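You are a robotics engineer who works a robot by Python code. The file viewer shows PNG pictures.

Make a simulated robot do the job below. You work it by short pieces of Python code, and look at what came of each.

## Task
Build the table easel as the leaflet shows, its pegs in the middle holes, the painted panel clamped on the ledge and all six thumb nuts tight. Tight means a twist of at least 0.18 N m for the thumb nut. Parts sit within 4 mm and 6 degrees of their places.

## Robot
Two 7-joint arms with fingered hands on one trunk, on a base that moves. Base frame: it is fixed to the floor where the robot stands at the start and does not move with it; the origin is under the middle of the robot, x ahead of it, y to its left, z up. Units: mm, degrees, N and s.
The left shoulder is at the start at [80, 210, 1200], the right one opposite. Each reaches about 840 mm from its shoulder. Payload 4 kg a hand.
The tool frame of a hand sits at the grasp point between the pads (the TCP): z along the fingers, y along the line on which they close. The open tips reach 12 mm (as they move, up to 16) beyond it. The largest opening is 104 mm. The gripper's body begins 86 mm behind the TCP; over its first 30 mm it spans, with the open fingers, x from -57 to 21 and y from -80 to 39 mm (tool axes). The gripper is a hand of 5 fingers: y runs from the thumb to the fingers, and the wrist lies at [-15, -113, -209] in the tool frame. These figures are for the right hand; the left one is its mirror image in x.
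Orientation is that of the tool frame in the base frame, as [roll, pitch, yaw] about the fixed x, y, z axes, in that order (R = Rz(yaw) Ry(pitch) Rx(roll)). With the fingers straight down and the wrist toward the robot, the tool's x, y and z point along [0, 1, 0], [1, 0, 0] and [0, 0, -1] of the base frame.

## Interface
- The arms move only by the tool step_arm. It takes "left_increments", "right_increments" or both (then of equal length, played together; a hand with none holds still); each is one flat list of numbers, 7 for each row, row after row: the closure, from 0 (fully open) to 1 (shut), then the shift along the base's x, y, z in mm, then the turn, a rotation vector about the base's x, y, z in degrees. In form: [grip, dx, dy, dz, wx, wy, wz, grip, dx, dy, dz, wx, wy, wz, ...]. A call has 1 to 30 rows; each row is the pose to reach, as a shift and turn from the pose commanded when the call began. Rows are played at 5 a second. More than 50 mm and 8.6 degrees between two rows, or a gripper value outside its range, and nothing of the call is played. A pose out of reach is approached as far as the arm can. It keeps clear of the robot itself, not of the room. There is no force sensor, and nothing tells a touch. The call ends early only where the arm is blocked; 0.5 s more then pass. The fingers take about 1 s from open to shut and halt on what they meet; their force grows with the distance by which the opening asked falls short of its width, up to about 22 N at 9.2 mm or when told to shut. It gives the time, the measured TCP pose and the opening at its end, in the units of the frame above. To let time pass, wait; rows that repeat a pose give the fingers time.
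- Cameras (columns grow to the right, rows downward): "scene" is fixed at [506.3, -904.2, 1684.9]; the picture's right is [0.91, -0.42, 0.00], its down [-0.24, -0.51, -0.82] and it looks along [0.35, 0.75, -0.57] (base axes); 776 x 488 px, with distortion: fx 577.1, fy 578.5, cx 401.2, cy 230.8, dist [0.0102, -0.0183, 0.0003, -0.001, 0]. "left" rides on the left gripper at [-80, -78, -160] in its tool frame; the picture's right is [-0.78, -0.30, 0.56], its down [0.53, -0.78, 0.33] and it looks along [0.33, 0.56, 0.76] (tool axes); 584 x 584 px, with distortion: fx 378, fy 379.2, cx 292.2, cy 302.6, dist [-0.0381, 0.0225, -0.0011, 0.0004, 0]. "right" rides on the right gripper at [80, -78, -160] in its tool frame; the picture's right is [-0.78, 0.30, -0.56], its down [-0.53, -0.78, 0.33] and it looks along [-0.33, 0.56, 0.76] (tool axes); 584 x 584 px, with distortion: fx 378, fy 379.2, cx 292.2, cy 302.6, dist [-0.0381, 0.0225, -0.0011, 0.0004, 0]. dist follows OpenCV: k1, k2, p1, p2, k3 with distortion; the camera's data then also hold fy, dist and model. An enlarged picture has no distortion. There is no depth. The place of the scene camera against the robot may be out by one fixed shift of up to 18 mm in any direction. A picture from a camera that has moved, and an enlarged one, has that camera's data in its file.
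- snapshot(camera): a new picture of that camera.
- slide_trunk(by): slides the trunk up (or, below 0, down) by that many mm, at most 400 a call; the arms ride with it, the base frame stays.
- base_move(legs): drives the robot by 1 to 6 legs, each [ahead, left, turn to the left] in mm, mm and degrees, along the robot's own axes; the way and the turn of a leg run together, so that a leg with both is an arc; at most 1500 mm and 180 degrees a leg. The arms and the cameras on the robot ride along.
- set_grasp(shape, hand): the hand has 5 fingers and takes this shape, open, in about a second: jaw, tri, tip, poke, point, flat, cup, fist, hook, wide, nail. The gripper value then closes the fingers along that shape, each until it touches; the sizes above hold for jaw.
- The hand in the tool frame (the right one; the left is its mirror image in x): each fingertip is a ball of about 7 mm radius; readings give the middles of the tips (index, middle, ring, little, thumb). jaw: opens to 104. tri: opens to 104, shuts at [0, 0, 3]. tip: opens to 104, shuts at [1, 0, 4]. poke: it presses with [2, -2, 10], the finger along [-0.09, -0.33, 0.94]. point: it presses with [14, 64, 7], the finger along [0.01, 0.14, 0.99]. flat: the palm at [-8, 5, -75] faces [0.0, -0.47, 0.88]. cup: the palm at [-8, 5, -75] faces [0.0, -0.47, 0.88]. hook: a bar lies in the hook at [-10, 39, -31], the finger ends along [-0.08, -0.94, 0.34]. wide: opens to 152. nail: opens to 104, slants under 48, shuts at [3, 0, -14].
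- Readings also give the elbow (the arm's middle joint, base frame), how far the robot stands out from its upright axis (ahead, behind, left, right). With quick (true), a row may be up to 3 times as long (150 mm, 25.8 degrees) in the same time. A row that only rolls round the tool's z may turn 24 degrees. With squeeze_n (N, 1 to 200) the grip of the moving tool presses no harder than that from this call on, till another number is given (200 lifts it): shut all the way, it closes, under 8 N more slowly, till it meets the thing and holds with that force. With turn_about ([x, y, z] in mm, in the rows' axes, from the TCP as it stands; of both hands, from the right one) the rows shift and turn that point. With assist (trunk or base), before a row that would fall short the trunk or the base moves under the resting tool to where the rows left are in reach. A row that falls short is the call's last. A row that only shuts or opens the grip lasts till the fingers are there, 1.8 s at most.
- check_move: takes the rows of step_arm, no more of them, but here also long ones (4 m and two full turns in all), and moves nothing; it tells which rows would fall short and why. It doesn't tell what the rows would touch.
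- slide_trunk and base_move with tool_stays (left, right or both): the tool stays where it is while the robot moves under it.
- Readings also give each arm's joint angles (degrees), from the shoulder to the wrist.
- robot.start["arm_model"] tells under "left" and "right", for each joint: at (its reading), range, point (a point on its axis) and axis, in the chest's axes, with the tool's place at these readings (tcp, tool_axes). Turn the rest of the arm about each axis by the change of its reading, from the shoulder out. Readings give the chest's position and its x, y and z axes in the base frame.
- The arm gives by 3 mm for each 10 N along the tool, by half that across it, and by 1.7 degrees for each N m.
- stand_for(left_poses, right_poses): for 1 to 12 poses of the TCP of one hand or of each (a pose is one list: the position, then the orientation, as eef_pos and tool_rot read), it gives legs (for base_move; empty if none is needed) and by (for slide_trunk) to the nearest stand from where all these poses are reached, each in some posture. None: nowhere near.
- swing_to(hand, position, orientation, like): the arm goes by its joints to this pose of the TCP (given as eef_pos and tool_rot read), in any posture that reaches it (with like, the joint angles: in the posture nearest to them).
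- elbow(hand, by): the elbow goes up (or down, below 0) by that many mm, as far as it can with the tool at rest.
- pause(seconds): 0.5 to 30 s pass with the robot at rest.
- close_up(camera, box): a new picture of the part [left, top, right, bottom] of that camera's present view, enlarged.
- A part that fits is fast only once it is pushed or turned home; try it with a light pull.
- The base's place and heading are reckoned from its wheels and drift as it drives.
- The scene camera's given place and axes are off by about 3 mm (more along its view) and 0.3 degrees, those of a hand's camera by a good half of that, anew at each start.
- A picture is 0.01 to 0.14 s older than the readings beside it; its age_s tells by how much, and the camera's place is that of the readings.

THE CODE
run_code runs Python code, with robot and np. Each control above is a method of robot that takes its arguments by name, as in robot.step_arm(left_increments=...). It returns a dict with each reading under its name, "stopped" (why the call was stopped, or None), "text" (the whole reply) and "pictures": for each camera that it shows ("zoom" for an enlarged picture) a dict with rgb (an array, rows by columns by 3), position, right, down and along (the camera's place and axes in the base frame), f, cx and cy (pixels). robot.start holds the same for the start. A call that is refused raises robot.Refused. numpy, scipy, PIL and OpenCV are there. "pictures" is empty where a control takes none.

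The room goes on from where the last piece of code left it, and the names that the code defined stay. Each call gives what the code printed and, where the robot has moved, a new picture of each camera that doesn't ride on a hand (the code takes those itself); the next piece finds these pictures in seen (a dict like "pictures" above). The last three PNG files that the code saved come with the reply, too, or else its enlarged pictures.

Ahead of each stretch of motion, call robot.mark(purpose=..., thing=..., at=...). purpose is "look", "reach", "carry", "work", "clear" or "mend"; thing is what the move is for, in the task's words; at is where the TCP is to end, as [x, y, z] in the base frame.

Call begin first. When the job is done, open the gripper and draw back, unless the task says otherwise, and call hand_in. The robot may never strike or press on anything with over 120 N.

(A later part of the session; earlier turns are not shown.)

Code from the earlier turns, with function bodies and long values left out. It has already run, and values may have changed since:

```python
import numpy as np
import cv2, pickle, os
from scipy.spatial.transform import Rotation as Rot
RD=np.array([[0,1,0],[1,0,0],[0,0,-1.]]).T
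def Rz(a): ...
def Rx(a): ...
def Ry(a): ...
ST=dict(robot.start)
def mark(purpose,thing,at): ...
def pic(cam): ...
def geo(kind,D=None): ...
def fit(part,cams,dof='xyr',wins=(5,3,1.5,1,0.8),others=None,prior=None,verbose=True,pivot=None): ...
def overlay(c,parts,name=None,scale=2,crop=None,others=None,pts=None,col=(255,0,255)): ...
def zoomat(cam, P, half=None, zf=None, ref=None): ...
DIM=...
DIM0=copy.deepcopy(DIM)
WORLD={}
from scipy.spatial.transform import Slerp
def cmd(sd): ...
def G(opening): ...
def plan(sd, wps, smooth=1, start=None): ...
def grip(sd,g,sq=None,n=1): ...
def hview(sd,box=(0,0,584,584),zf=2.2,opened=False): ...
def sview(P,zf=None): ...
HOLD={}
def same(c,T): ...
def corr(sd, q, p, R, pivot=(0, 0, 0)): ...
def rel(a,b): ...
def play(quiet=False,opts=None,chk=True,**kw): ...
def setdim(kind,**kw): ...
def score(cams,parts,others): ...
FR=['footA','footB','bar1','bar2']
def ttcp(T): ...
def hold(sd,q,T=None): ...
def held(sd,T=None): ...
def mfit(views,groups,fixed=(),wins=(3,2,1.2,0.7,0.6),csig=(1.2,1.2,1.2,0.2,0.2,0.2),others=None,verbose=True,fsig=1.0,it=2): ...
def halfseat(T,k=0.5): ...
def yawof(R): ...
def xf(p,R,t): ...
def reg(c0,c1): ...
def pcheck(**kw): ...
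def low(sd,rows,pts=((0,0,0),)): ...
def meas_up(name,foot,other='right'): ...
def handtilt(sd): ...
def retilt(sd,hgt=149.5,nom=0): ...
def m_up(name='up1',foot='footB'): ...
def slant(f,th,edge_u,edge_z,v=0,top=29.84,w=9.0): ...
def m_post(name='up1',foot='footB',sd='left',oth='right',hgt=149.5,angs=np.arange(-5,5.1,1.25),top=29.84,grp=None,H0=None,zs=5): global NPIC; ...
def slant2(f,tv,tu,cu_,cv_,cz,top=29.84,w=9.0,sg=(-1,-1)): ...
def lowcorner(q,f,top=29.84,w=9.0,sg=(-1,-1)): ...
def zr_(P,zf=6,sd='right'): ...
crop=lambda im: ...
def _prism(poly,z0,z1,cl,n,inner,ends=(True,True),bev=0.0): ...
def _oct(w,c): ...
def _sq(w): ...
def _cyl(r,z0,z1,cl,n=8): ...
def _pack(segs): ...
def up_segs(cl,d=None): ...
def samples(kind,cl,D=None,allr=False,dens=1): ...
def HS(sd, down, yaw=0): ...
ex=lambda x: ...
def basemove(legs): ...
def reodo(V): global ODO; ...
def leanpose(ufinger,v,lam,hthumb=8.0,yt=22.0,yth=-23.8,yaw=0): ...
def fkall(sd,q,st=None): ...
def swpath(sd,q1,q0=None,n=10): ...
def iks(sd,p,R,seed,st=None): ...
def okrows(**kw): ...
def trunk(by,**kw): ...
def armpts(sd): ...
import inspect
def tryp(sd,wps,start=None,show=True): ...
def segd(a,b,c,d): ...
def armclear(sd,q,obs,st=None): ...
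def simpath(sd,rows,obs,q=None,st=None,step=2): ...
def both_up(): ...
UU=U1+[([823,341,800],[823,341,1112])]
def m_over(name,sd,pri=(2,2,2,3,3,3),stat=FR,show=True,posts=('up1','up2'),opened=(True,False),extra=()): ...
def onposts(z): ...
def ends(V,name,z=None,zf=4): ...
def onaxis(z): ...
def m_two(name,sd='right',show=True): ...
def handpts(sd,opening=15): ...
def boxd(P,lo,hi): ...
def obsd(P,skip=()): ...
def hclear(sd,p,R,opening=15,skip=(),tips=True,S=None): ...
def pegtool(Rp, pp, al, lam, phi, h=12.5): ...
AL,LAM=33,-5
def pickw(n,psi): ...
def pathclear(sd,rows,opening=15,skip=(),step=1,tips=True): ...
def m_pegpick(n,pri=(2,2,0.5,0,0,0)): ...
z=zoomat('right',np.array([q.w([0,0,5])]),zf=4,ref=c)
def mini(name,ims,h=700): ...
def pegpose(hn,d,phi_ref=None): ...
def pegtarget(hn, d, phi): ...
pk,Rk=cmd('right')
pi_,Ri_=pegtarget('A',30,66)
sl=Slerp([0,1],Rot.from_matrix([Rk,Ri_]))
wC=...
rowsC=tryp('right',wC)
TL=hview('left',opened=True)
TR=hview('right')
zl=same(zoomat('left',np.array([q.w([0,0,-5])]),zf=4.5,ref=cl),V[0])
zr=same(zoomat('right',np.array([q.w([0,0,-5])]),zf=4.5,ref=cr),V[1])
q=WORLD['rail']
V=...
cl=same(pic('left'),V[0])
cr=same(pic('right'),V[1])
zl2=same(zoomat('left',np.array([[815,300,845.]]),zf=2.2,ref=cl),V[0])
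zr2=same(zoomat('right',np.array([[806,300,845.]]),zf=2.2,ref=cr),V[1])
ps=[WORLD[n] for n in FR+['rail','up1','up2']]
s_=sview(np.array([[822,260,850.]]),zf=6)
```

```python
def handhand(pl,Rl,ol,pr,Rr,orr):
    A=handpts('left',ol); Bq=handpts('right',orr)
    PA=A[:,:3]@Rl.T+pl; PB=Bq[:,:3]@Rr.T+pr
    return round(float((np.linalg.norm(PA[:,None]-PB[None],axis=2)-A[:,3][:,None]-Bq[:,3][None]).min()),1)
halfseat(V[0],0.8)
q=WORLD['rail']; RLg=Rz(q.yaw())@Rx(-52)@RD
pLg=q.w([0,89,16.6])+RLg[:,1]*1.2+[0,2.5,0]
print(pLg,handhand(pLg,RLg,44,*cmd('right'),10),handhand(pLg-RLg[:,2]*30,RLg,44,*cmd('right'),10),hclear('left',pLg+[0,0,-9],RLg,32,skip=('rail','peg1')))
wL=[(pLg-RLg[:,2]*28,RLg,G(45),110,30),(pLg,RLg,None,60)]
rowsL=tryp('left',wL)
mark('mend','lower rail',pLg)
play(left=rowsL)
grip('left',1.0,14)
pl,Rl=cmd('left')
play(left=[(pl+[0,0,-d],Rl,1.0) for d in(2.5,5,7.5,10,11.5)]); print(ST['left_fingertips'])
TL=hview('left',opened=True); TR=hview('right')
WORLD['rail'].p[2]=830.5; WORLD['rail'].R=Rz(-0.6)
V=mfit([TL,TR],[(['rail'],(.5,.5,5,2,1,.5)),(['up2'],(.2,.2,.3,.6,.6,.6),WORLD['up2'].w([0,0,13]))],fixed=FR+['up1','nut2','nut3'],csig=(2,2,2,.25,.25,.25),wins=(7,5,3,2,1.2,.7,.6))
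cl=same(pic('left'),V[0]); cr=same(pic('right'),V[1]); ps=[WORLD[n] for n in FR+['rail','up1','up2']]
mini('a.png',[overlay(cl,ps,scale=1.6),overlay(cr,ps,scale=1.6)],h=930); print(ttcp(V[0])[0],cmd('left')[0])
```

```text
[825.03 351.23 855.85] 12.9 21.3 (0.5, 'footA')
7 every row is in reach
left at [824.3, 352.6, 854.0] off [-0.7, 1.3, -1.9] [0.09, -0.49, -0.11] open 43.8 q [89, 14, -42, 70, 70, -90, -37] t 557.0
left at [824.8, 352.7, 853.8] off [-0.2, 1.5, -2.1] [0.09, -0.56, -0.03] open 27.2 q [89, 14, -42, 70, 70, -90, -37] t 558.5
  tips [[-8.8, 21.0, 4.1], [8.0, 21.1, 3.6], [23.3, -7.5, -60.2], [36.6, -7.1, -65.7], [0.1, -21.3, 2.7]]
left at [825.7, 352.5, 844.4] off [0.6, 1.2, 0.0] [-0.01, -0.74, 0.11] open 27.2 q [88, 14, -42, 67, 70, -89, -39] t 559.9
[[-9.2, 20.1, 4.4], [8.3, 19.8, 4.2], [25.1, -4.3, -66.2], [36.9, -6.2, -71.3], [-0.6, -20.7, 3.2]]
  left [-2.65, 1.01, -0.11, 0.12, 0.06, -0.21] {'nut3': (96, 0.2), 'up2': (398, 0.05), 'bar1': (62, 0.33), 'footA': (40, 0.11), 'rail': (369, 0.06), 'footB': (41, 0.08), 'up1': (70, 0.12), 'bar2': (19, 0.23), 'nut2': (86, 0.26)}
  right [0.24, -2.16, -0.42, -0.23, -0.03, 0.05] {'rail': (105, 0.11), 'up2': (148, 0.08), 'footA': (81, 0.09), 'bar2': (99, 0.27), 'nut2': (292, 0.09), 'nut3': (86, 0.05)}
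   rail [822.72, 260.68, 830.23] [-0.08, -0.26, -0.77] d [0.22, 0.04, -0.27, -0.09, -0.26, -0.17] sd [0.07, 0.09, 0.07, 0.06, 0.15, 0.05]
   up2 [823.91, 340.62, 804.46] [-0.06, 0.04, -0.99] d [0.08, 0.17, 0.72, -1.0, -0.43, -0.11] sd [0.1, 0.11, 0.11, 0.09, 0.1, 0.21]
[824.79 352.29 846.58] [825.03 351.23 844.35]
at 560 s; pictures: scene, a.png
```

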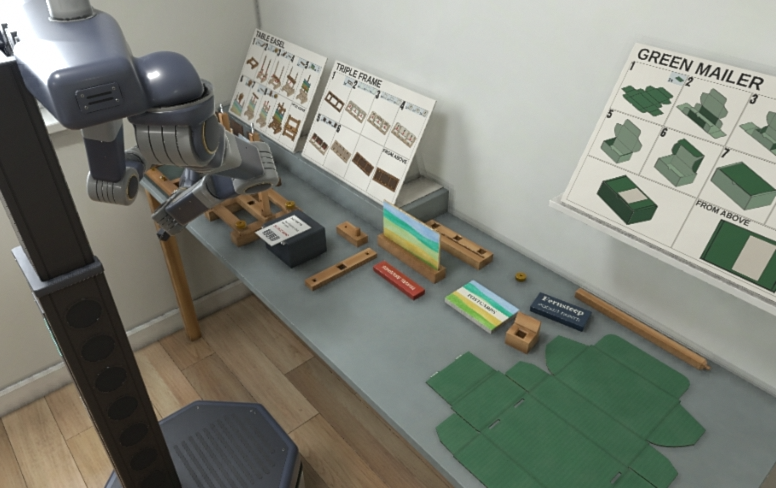

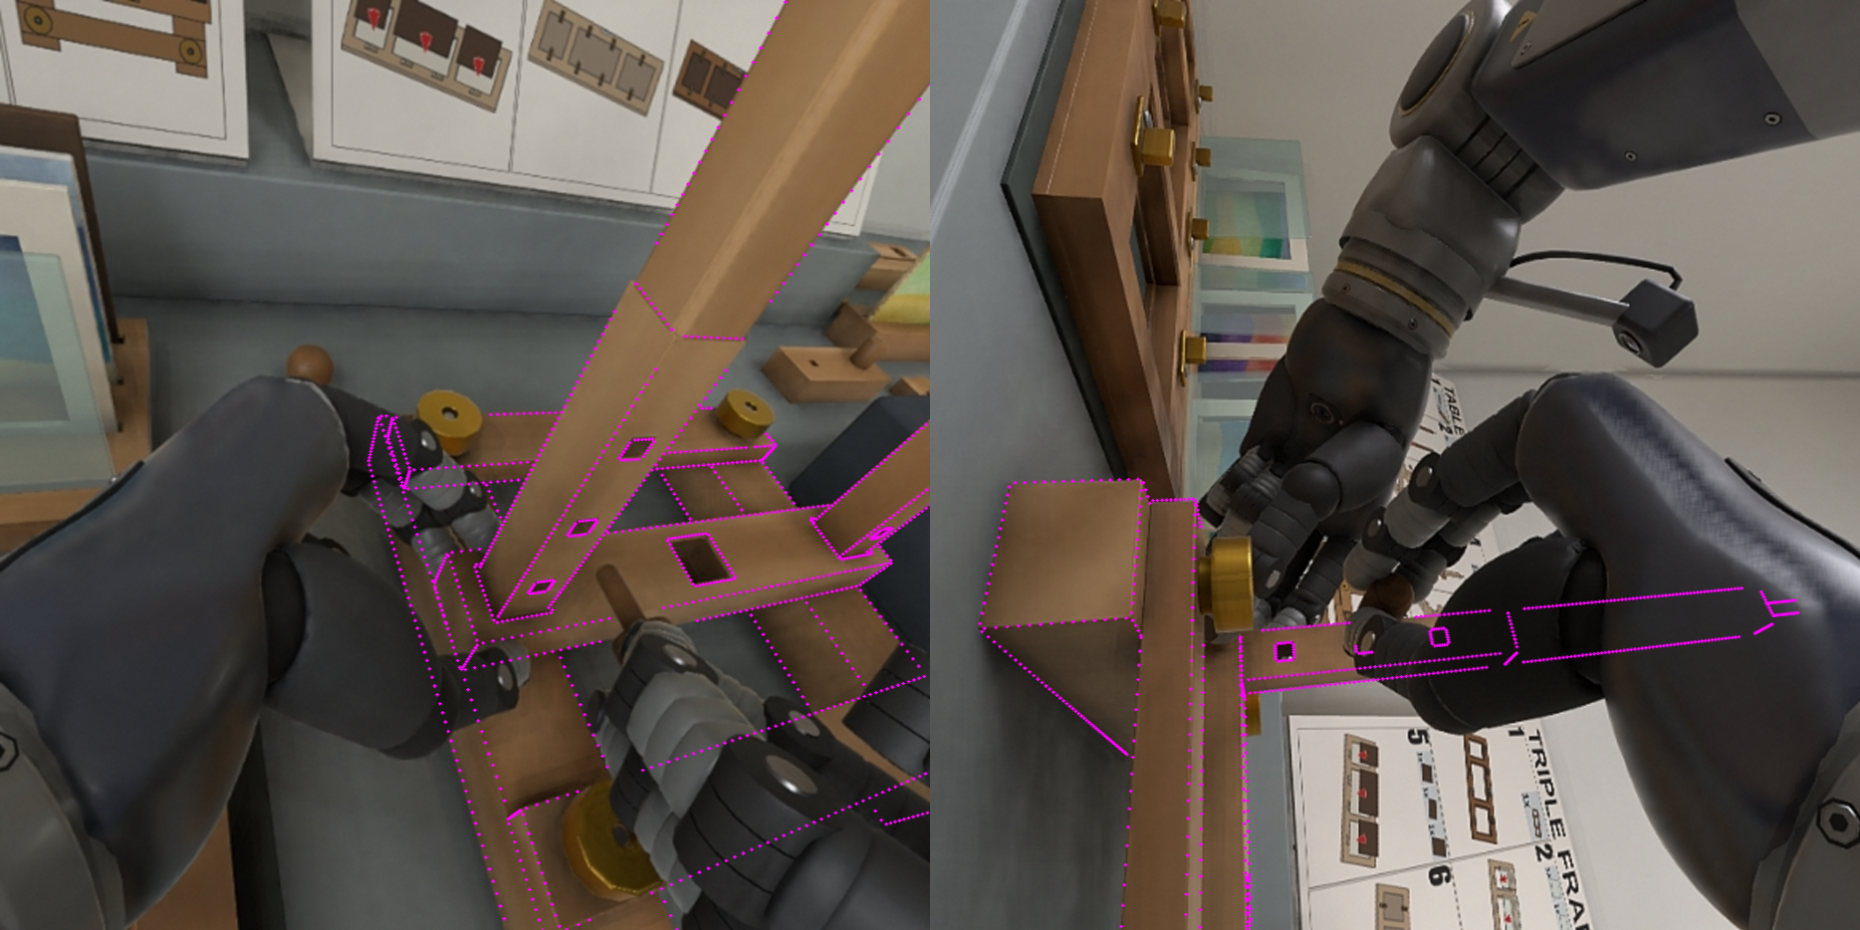

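```python
_geo0=globals().get('_geo0',geo)
GEO={}
def geo(kind,D=None):
    if kind in GEO:
        G_=dict(box=[],cyl=[],circ=[],rect=[],seg=[],occ=[]); GEO[kind](G_,(D or DIM)[kind]); return G_
    return _geo0(kind,D)
def g_peg(G_,d):
    A=lambda *a:np.array(a,float); Z=A(0,0,1)
    G_['cyl'].append((A(0,0,1.3),Z,d['r'],d['H']-2.6,(0,)))
    G_['circ'].append((A(0,0,d['H']),Z,d['r']-1.3))
    G_['cyl'].append((A(0,0,-d['T']+1.2),Z,d['rp'],d['T']-2.2,()))
    G_['cyl'].append((A(0,0,-d['T']),Z,d['rp']-1.2,0.05,(0,)))
GEO['peg']=g_peg
for D_ in(DIM,DIM0): D_['peg'].update(T=19.0,rp=2.9)
def m_peg(n,hn,show=True,pri=(1.5,1.5,1.5,4,4,4),wins=(2.5,1.5,1,.7,.6),zf=5,stat=None):
    un='up2' if hn=='A' else 'up1'
    TL=hview('left',opened=True); TR=hview('right')
    V=mfit([TL,TR],[([un],(.2,.2,.3,.6,.6,.6),WORLD[un].w([0,0,13]))],fixed=stat or FR+['rail','nut2','nut3' if hn=='A' else 'nut1','up1' if hn=='A' else 'up2'],csig=(2,2,2,.25,.25,.25),wins=(4,2,1.2,.7,.6),verbose=False)
    q=held('right',V[1]); hp,Rp=pegpose(hn,0)
    cl=same(pic('left'),V[0]); cr=same(pic('right'),V[1])
    zl=same(zoomat('left',np.array([q.w([0,0,-8])]),zf=zf,ref=cl),V[0]); zr=same(zoomat('right',np.array([q.w([0,0,10])]),zf=5,ref=cr),V[1])
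    q=fit(q,[zl,zr],'xyzabr',wins=wins,prior=pri,pivot=(0,0,13),others=[WORLD[un]])
    hold('right',q,V[1]); q=WORLD[n]
    tip=(q.w([0,0,-DIM['peg']['T']])-hp)@WORLD[un].R; sh=(q.p-hp)@WORLD[un].R
    print('tip',tip.round(2),'shoulder',sh.round(2),'axis',np.degrees((-q.R[:,2]@WORLD[un].R)[1:]).round(1),'post',rel(WORLD['footA' if hn=='A' else 'footB'],WORLD[un]))
    if show: mini('a.png',[overlay(zl,[q,WORLD[un]],scale=1.6),overlay(zr,[q,WORLD[un]],scale=1.6)],h=930)
    return V,zl,zr
V,zl,zr=m_peg('peg1','A')
print(handhand(*cmd('left'),27,cmd('right')[0]+[32,0,0],cmd('right')[1],8))
```

```text
peg1 p=[782.72, 341.04, 897.49] yaw=92.79 zaxis=[-0.999, -0.05, 0.008] d [-1.27, 1.07, 0.68, -0.02, 0.4, 3.56] sd [0.06, 0.06, 0.05, 4.0, 0.19, 0.17] [(51, 0.09), (47, 0.11)]
  in hand [-6.37, 1.52, 14.1] [156.6, -4.6, 76.1] tcp [767.3, 339.3, 897.0] cmd off [-0.5, -2.4, 1.3]
tip [-13.19   0.82   1.37] shoulder [-32.14  -0.46   1.52] axis [ 3.8 -0.5] post ([0.72, -0.13, 4.73], [-0.1, -0.02, -0.96])
19.0
at 560 s; pictures: a.png
```

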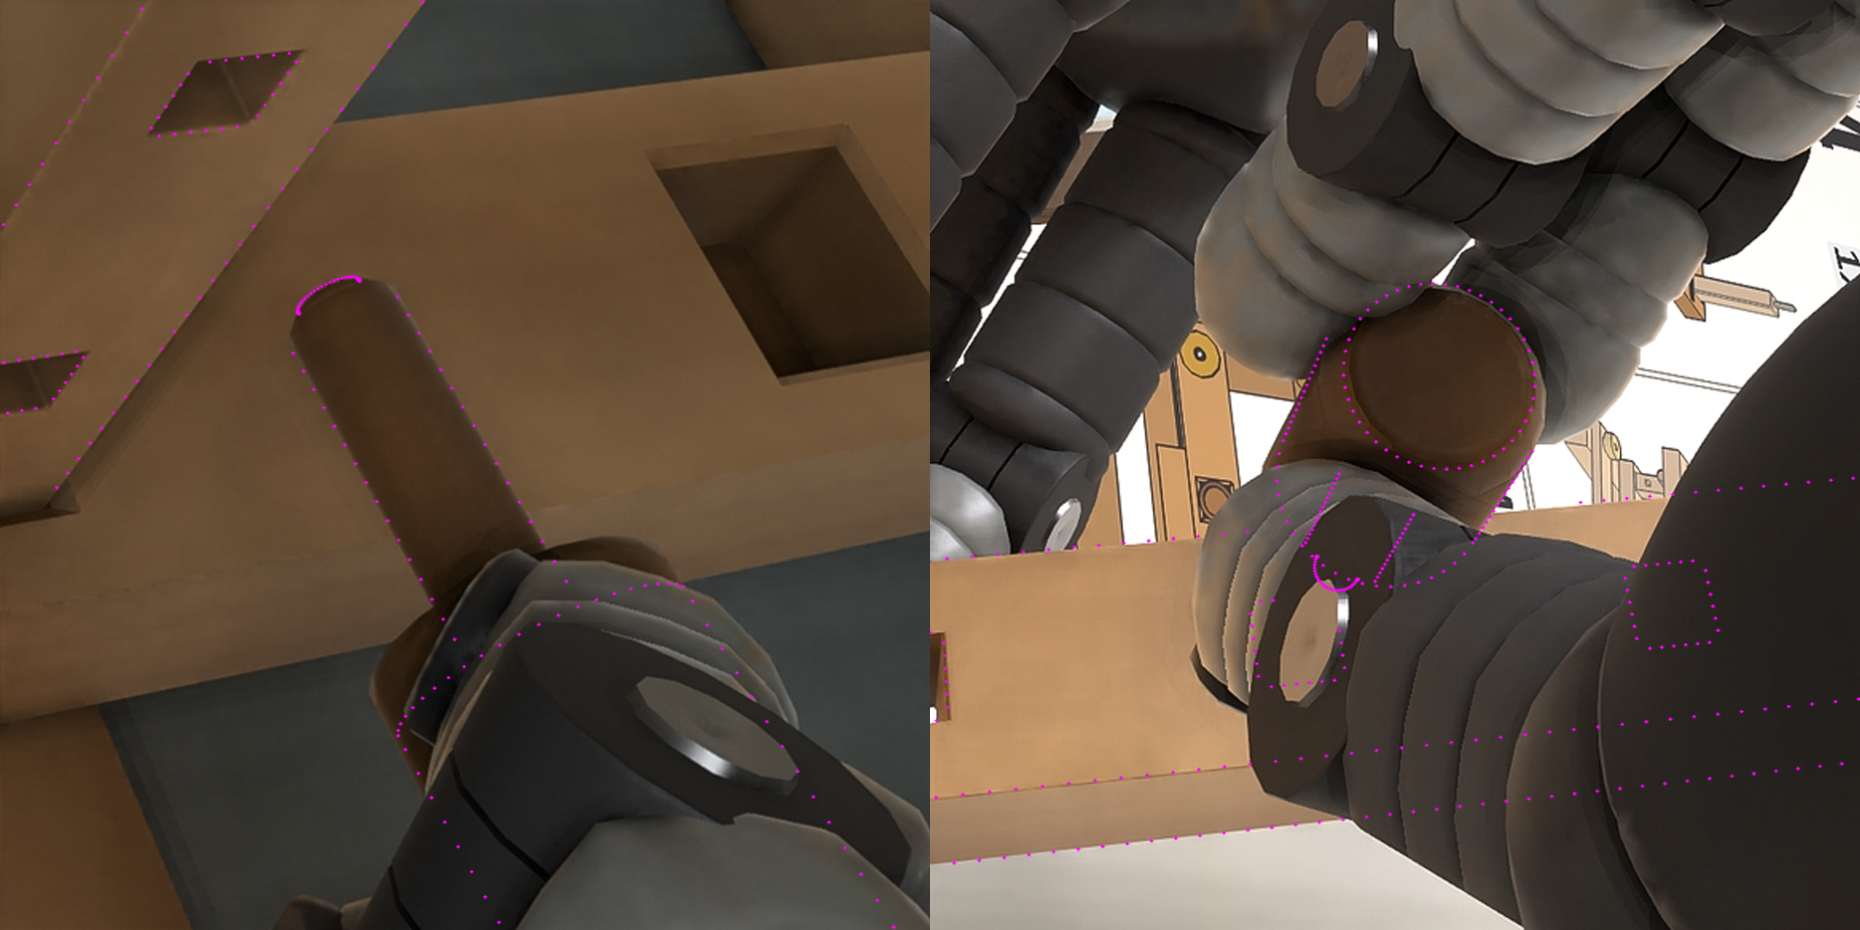

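```python
def g_peg(G_,d):
    A=lambda *a:np.array(a,float); Z=A(0,0,1); c=d['c']
    G_['cyl'].append((A(0,0,d['c0']),Z,d['r'],d['H']-c-d['c0'],(0,)))
    G_['circ'].append((A(0,0,d['H']),Z,d['r']-c))
    G_['cyl'].append((A(0,0,0),Z,d['r']-d['c0'],0.05,(0,)))
    G_['cyl'].append((A(0,0,-d['T']+1.2),Z,d['rp'],d['T']-2.2,()))
    G_['cyl'].append((A(0,0,-d['T']),Z,d['rp']-1.0,0.05,(0,)))
GEO['peg']=g_peg
q0=WORLD['peg1'].copy(); outp=[]
for T_ in(16.5,17,17.5,18):
  for c_ in(1.3,1.6):
    for H_ in(21.3,22):
      for r_ in(7.3,7.5):
        for D_ in(DIM,DIM0): D_['peg'].update(T=T_,rp=2.95,c=c_,c0=1.2,H=H_,r=r_)
        q=q0.copy(); q.p=q0.w([0,0,-(19-T_)])
        q=fit(q,[zl,zr],'xyzabr',wins=(1.2,.7,.6),prior=(1.5,1.5,1.5,4,4,4),pivot=(0,0,13),others=[WORLD['up2']],verbose=False)
        outp.append((round(float(score([zl,zr],[q],[WORLD['up2']])),1),T_,c_,H_,r_,q))
outp.sort(key=lambda a:-a[0])
for o in outp[:8]: print(o[:5],o[5].w([0,0,-o[1]]).round(2),o[5].R[:,2].round(3))
_,T_,c_,H_,r_,q=outp[0]
for D_ in(DIM,DIM0): D_['peg'].update(T=T_,c=c_,H=H_,r=r_)
hold('right',q,V[1]); print(pegpose('A',0)[0])
mini('a.png',[overlay(zl,[q,WORLD['up2']],scale=1.6),overlay(zr,[q,WORLD['up2']],scale=1.6)],h=930)
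```

```text
(98.8, 16.5, 1.3, 21.3, 7.5) [801.4  342.19 897.65] [-1.   -0.06 -0.01]
(98.5, 16.5, 1.3, 21.3, 7.3) [801.32 342.16 897.6 ] [-1.   -0.03  0.02]
(98.2, 16.5, 1.6, 22, 7.3) [801.32 342.21 897.67] [-1.   -0.04  0.01]
(97.8, 16.5, 1.3, 22, 7.3) [801.34 342.22 897.63] [-1.   -0.04  0.01]
(96.3, 16.5, 1.6, 21.3, 7.3) [801.29 342.16 897.65] [-1.   -0.03  0.02]
(94.9, 17, 1.6, 21.3, 7.5) [801.38 342.07 897.52] [-1.   -0.03  0.02]
(94.1, 17, 1.6, 22, 7.5) [801.41 342.09 897.53] [-1.   -0.04  0.01]
(93.3, 17, 1.3, 21.3, 7.5) [801.39 342.09 897.58] [-1.   -0.04  0.01]
  in hand [-7.22, 1.58, 16.14] [155.8, -5.4, 72.2] tcp [767.3, 339.3, 897.0] cmd off [-0.5, -2.4, 1.3]
[814.87 340.96 895.97]
at 560 s; pictures: a.png
```

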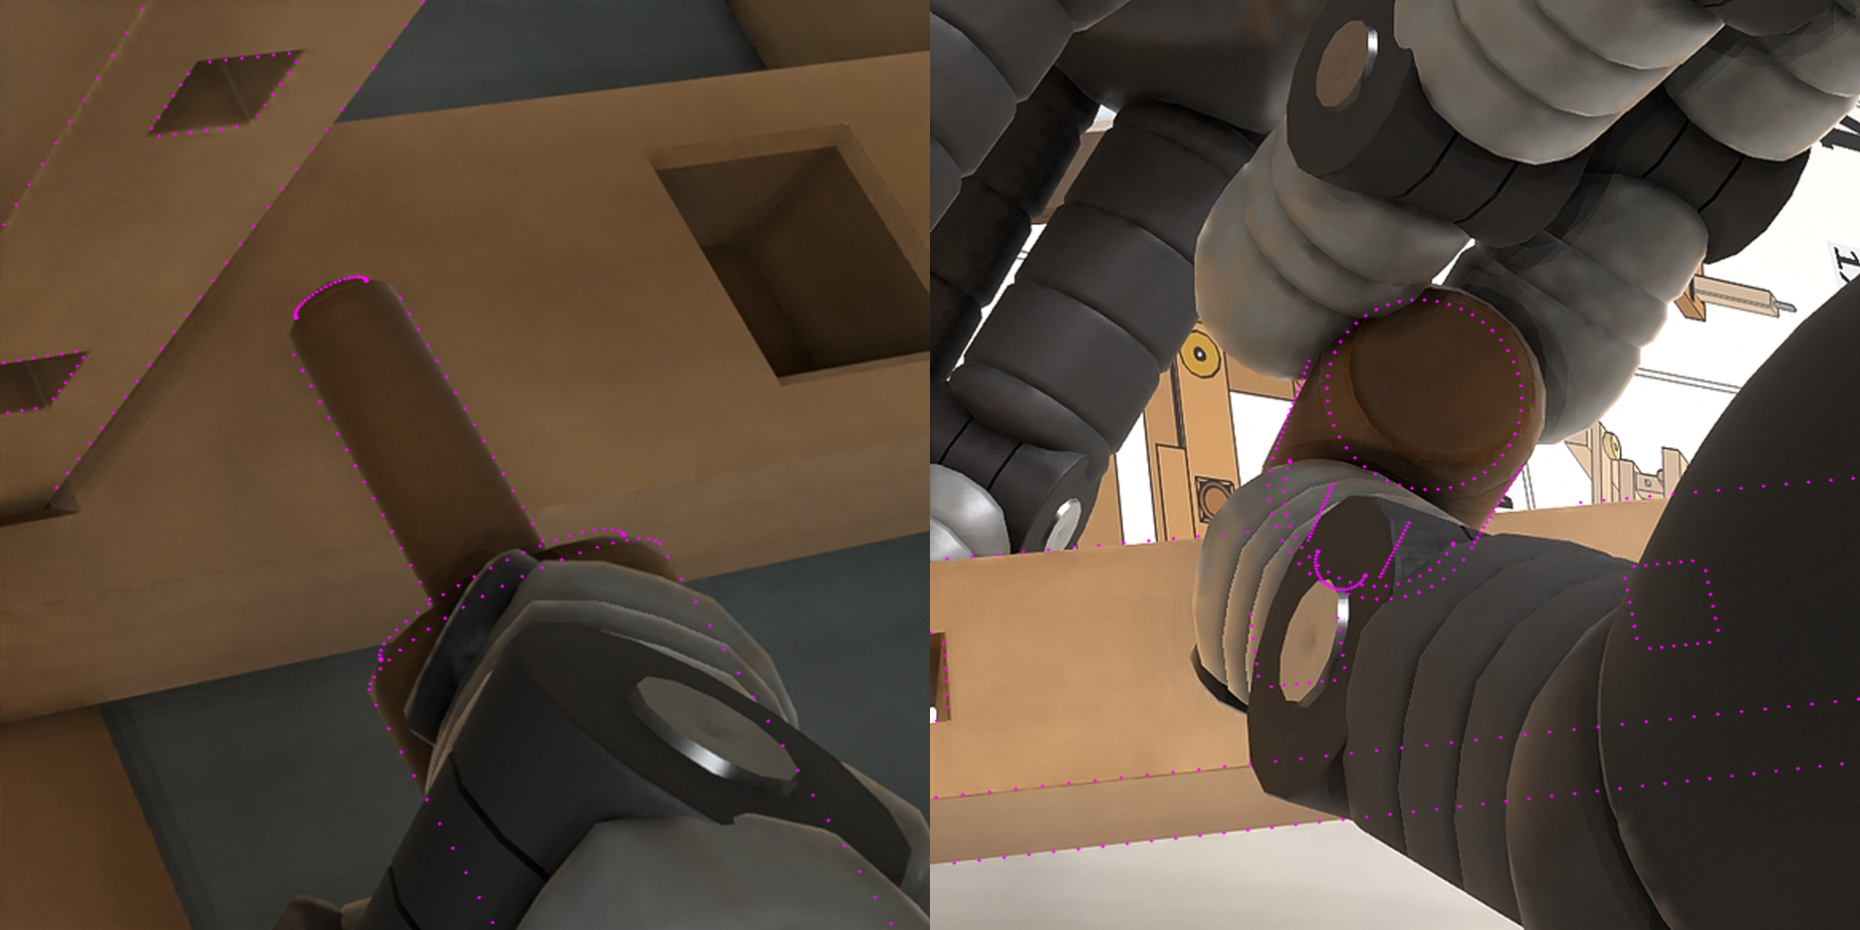

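```python
for D_ in(DIM,DIM0): D_['peg'].update(T=16.7,c=1.55,H=24.0,r=7.4)
q=fit(WORLD['peg1'],[zl,zr],'xyzabr',wins=(1.5,1,.7,.6),prior=(1.5,1.5,1.5,4,4,4),pivot=(0,0,13),others=[WORLD['up2']]); print(score([zl,zr],[q],[WORLD['up2']]),q.w([0,0,-16.7]))
hold('right',q,V[1])
def pegcorr(n,hn,d,k=1.0,dv=0,dz=0):
    q=WORLD[n]; pp,Rp=pegpose(hn,d); v=np.cross(q.R[:,2],Rp[:,2]); D=Rot.from_rotvec(k*v).as_matrix()
    R=D@q.R; tip=pp-Rp[:,2]*DIM['peg']['T']+[0,dv,dz]
    return corr('right',q,tip+R[:,2]*DIM['peg']['T'],R)
pt,Rt=pegcorr('peg1','A',16.7+2.2)
mark('carry','peg',pt)
play(right=plan('right',[(pt,Rt,None,25,10)]))
V,zl,zr=m_peg('peg1','A')
```

```text
peg1 p=[784.68, 341.31, 897.62] yaw=93.05 zaxis=[-0.999, -0.053, 0.001] d [-0.26, 0.23, 0.38, 0.1, 0.86, -0.44] sd [0.05, 0.06, 0.05, 3.99, 0.28, 0.17] [(82, 0.08), (43, 0.16)]
91.13139680325662 [801.35 342.2  897.6 ]
  in hand [-7.22, 1.78, 15.87] [156.5, -5.8, 72.6] tcp [767.3, 339.3, 897.0] cmd off [-0.5, -2.4, 1.3]
right at [779.5, 342.7, 895.7] off [0.3, -0.1, 1.6] [0.17, 0.03, 0.06] open 4.4 q [-47, 49, -108, 49, -36, -74, 74] t 561.2
peg1 p=[796.83, 341.28, 895.48] yaw=88.35 zaxis=[-0.999, 0.023, 0.042] d [1.06, -0.29, -0.23, 0.17, 2.56, -0.33] sd [0.06, 0.05, 0.05, 3.17, 0.2, 0.23] [(60, 0.14), (71, 0.12)]
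  in hand [-7.13, 1.15, 17.08] [159.0, -6.4, 72.9] tcp [778.3, 340.9, 895.6] cmd off [-0.9, -2.0, 1.5]
tip [-1.4  -0.03 -1.22] shoulder [-18.08   0.2   -0.51] axis [-0.8 -2.4] post ([0.72, -0.09, 4.74], [-0.09, 0.0, -0.54])
at 561 s; pictures: scene, a.png
```

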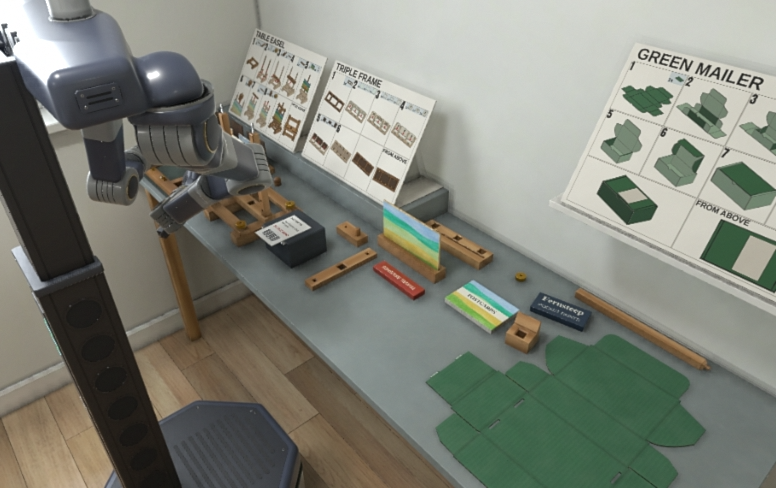

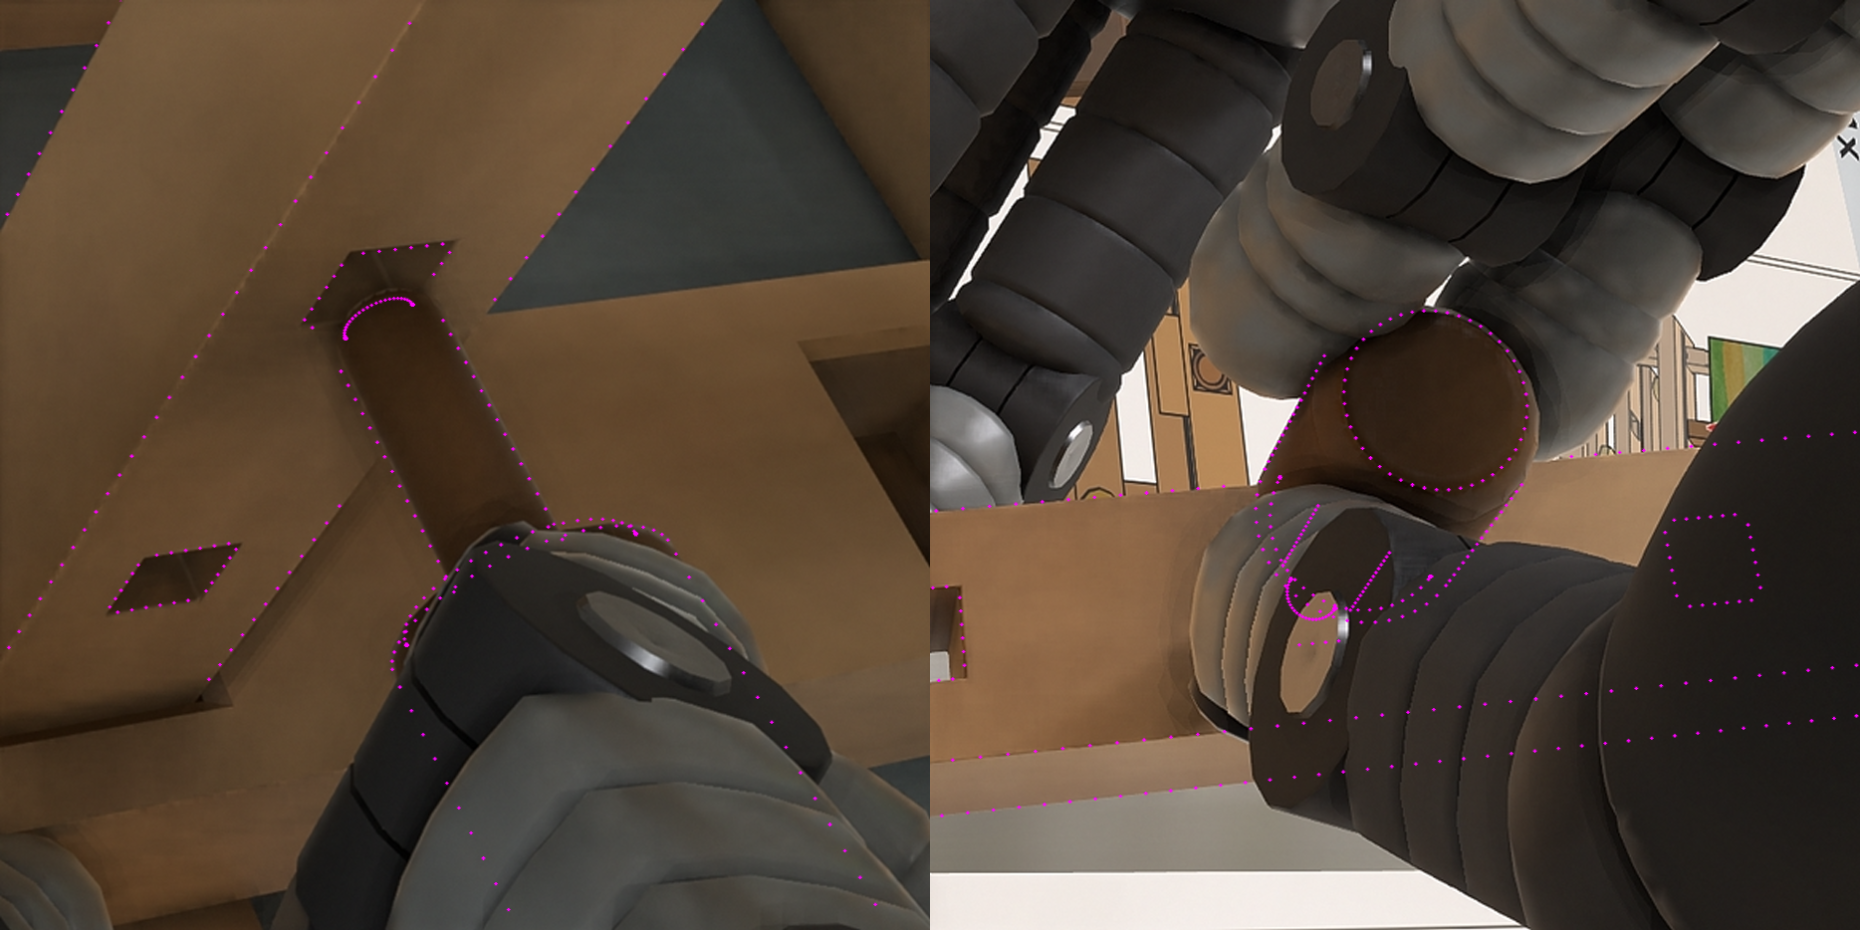

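```python
pt,Rt=pegcorr('peg1','A',16.7+1.0,k=0.7,dz=0.1)
ax=-pegpose('A',0)[1][:,2]
mark('carry','peg',pt+ax*9)
rows=[(pt,Rt,1.0),(pt+ax*1.5+[0,0.2,0.2],Rt,1.0),(pt+ax*3+[0,-0.2,0],Rt,1.0),(pt+ax*5.5,Rt,1.0),(pt+ax*9,Rt,1.0)]
play(right=rows); print(ST['right_fingertips'])
V,zl,zr=m_peg('peg1','A')
```

```text
right at [785.2, 342.6, 895.0] off [-3.3, 0.2, 0.6] [-0.14, 0.17, 0.73] open 7.6 q [-47, 50, -110, 49, -36, -73, 75] t 562.6
[[9.2, 4.5, 3.1], [-10.3, 11.1, 3.0], [-25.3, -3.1, -66.2], [-36.4, -5.0, -71.2], [-0.8, -10.4, 2.0]]
peg1 p=[800.04, 342.34, 896.19] yaw=86.08 zaxis=[-0.993, 0.052, 0.102] d [-1.37, -0.01, 1.25, 1.24, 4.87, -3.06] sd [0.06, 0.06, 0.05, 3.93, 0.21, 0.3] [(59, 0.14), (57, 0.19)]
  in hand [-6.97, 0.57, 15.58] [163.1, -9.5, 75.4] tcp [783.0, 342.2, 895.7] cmd off [-5.6, -0.2, 1.3]
tip [ 0.71  0.56 -1.59] shoulder [-15.9    1.37  -0.11] axis [-2.8 -5.1] post ([0.54, -0.16, 4.73], [-0.18, 0.76, -0.2])
at 563 s; pictures: scene, a.png
```

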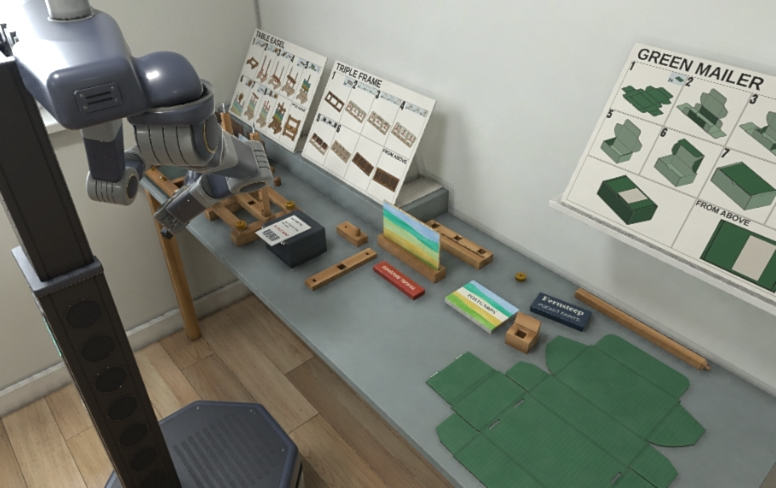

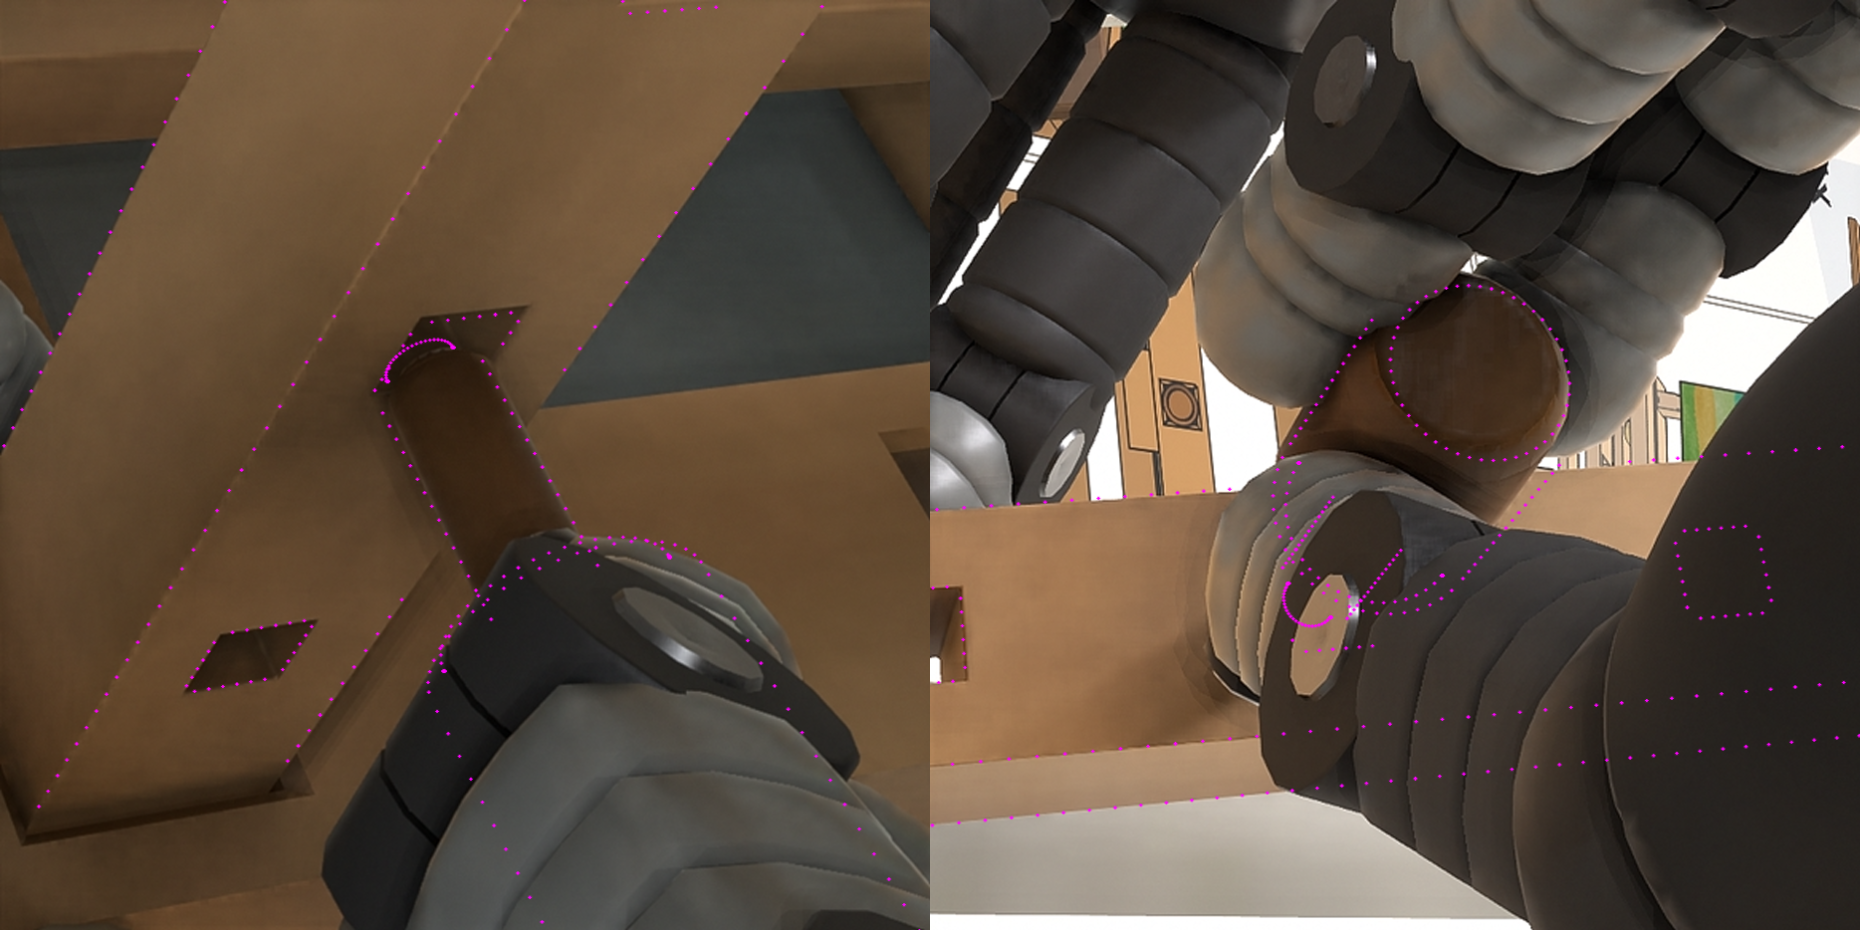

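```python
pr,Rr=cmd('right')
mark('mend','peg',pr-ax*8.5)
play(right=[(pr-ax*5+[0,0,0.3],Rr,1.0),(pr-ax*8.3+[0,0,0.8],Rr,1.0)]); print(ST['right_fingertips'])
V,zl,zr=m_peg('peg1','A',pri=(2,2,2,6,6,6),wins=(3,2,1.5,1,.7,.6))
```

```text
right at [782.6, 341.5, 894.1] off [2.3, -1.0, -1.1] [-0.22, 0.1, 0.43] open 5.8 q [-47, 50, -110, 49, -36, -74, 74] t 563.3
[[9.3, 5.1, 3.8], [-9.5, 12.1, 4.3], [-25.3, -3.1, -66.2], [-36.4, -5.0, -71.2], [-0.8, -10.4, 2.0]]
peg1 p=[798.48, 342.35, 897.02] yaw=91.78 zaxis=[-0.998, -0.038, 0.053] d [0.2, 0.42, 0.46, -1.54, -2.74, 5.72] sd [0.06, 0.06, 0.06, 3.64, 0.2, 0.31] [(71, 0.2), (53, 0.21)]
  in hand [-7.26, 2.56, 15.7] [161.6, -4.4, 71.7] tcp [781.1, 340.6, 895.4] cmd off [0.9, -1.9, 0.3]
tip [-0.27  2.02  0.1 ] shoulder [-16.93   1.33   0.87] axis [ 2.4 -2.6] post ([0.61, -0.07, 4.73], [-0.14, 0.38, -0.19])
at 563 s; pictures: scene, a.png
```

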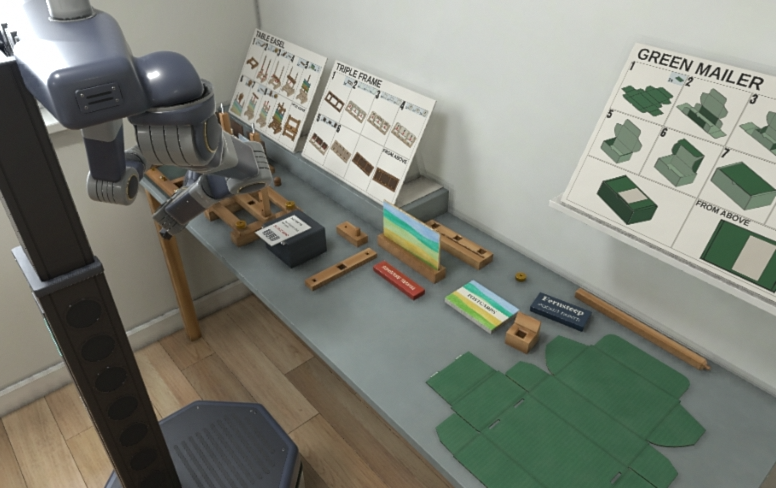

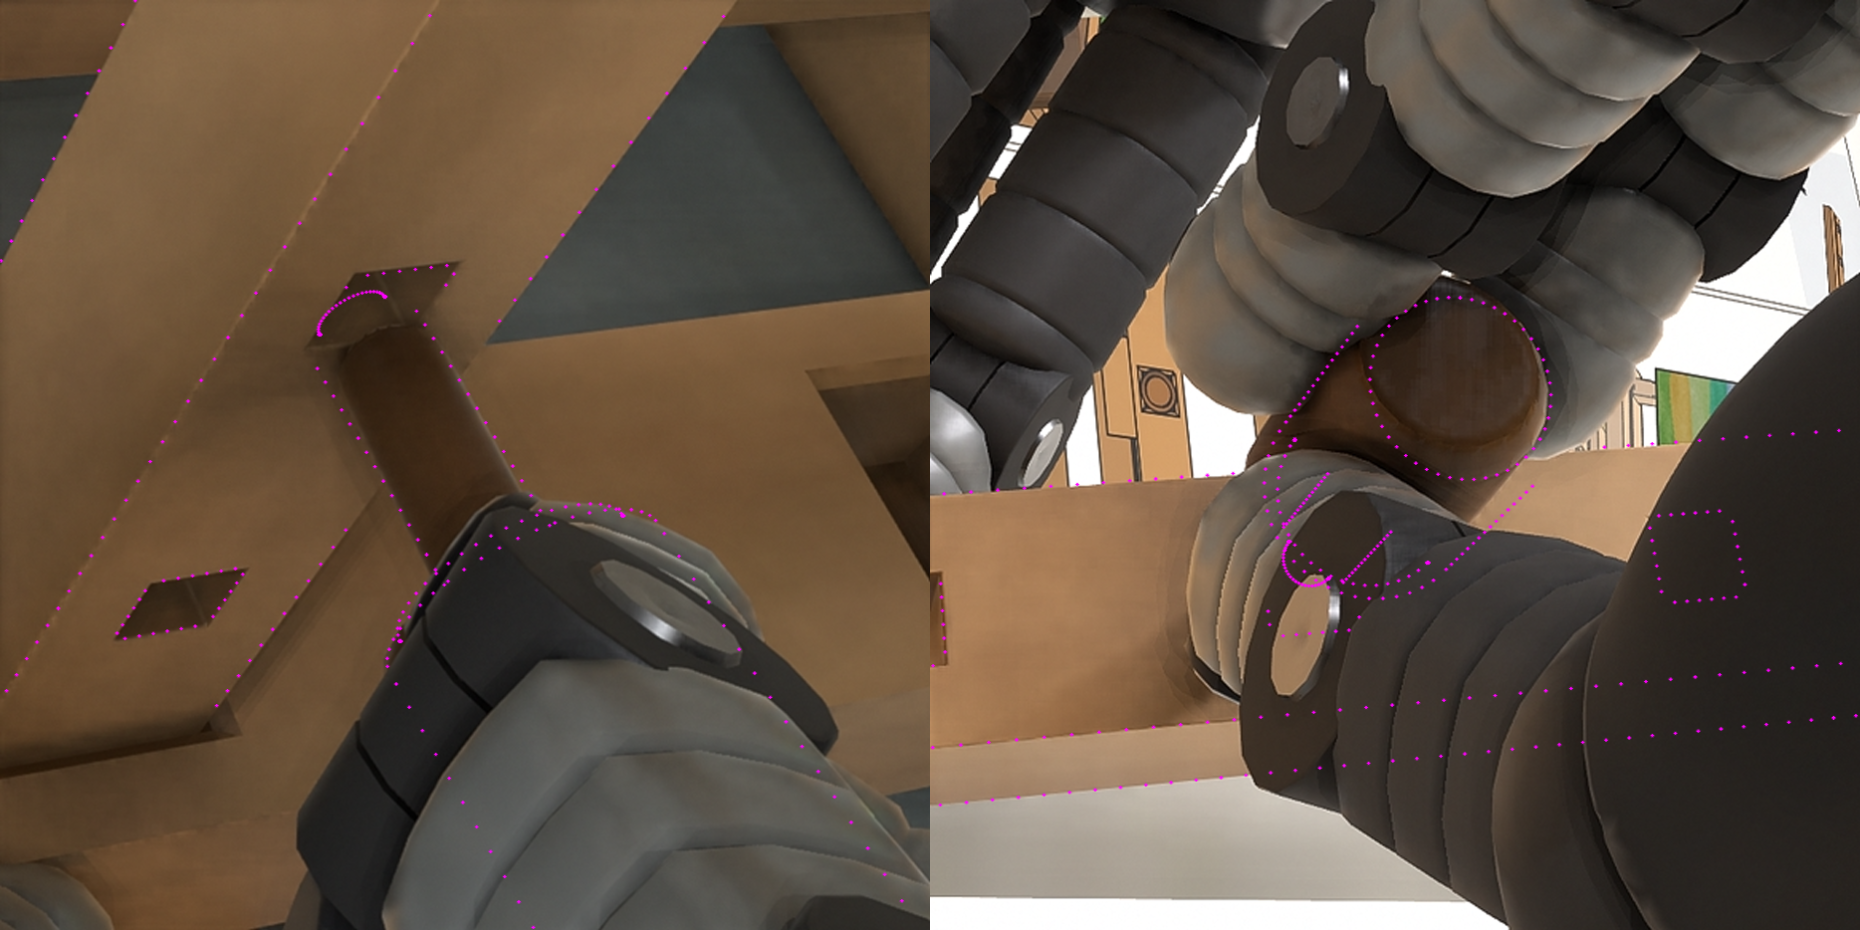

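```python
def enh(im,lo=1,hi=99.0,g=0.75):
    a=im.astype(np.float32); l,h=np.percentile(a,lo),np.percentile(a,hi); return (np.clip((a-l)/(h-l),0,1)**g*255).astype(np.uint8)
def gridim(im,step=50,scale=1.6):
    o=cv2.resize(im,None,fx=scale,fy=scale,interpolation=cv2.INTER_CUBIC)
    for x in range(0,im.shape[1],step):
        for y in range(0,im.shape[0],step): cv2.circle(o,(int((x+.5)*scale),int((y+.5)*scale)),1,(0,255,255),-1)
        cv2.putText(o,str(x),(int(x*scale),12),0,0.4,(0,255,255),1)
    for y in range(step,im.shape[0],step): cv2.putText(o,str(y),(0,int(y*scale)),0,0.4,(0,255,255),1)
    return o
q=WORLD['peg1']; cl=same(pic('left'),V[0]); cr=same(pic('right'),V[1])
zl=same(zoomat('left',np.array([q.w([0,0,-10])]),zf=8,ref=cl),V[0]); zr=same(zoomat('right',np.array([q.w([0,0,14])]),zf=8,ref=cr),V[1])
mini('a.png',[gridim(enh(zl['rgb'])),gridim(enh(zr['rgb'],1,80))],h=934)
```

```text
at 563 s; pictures: a.png
```

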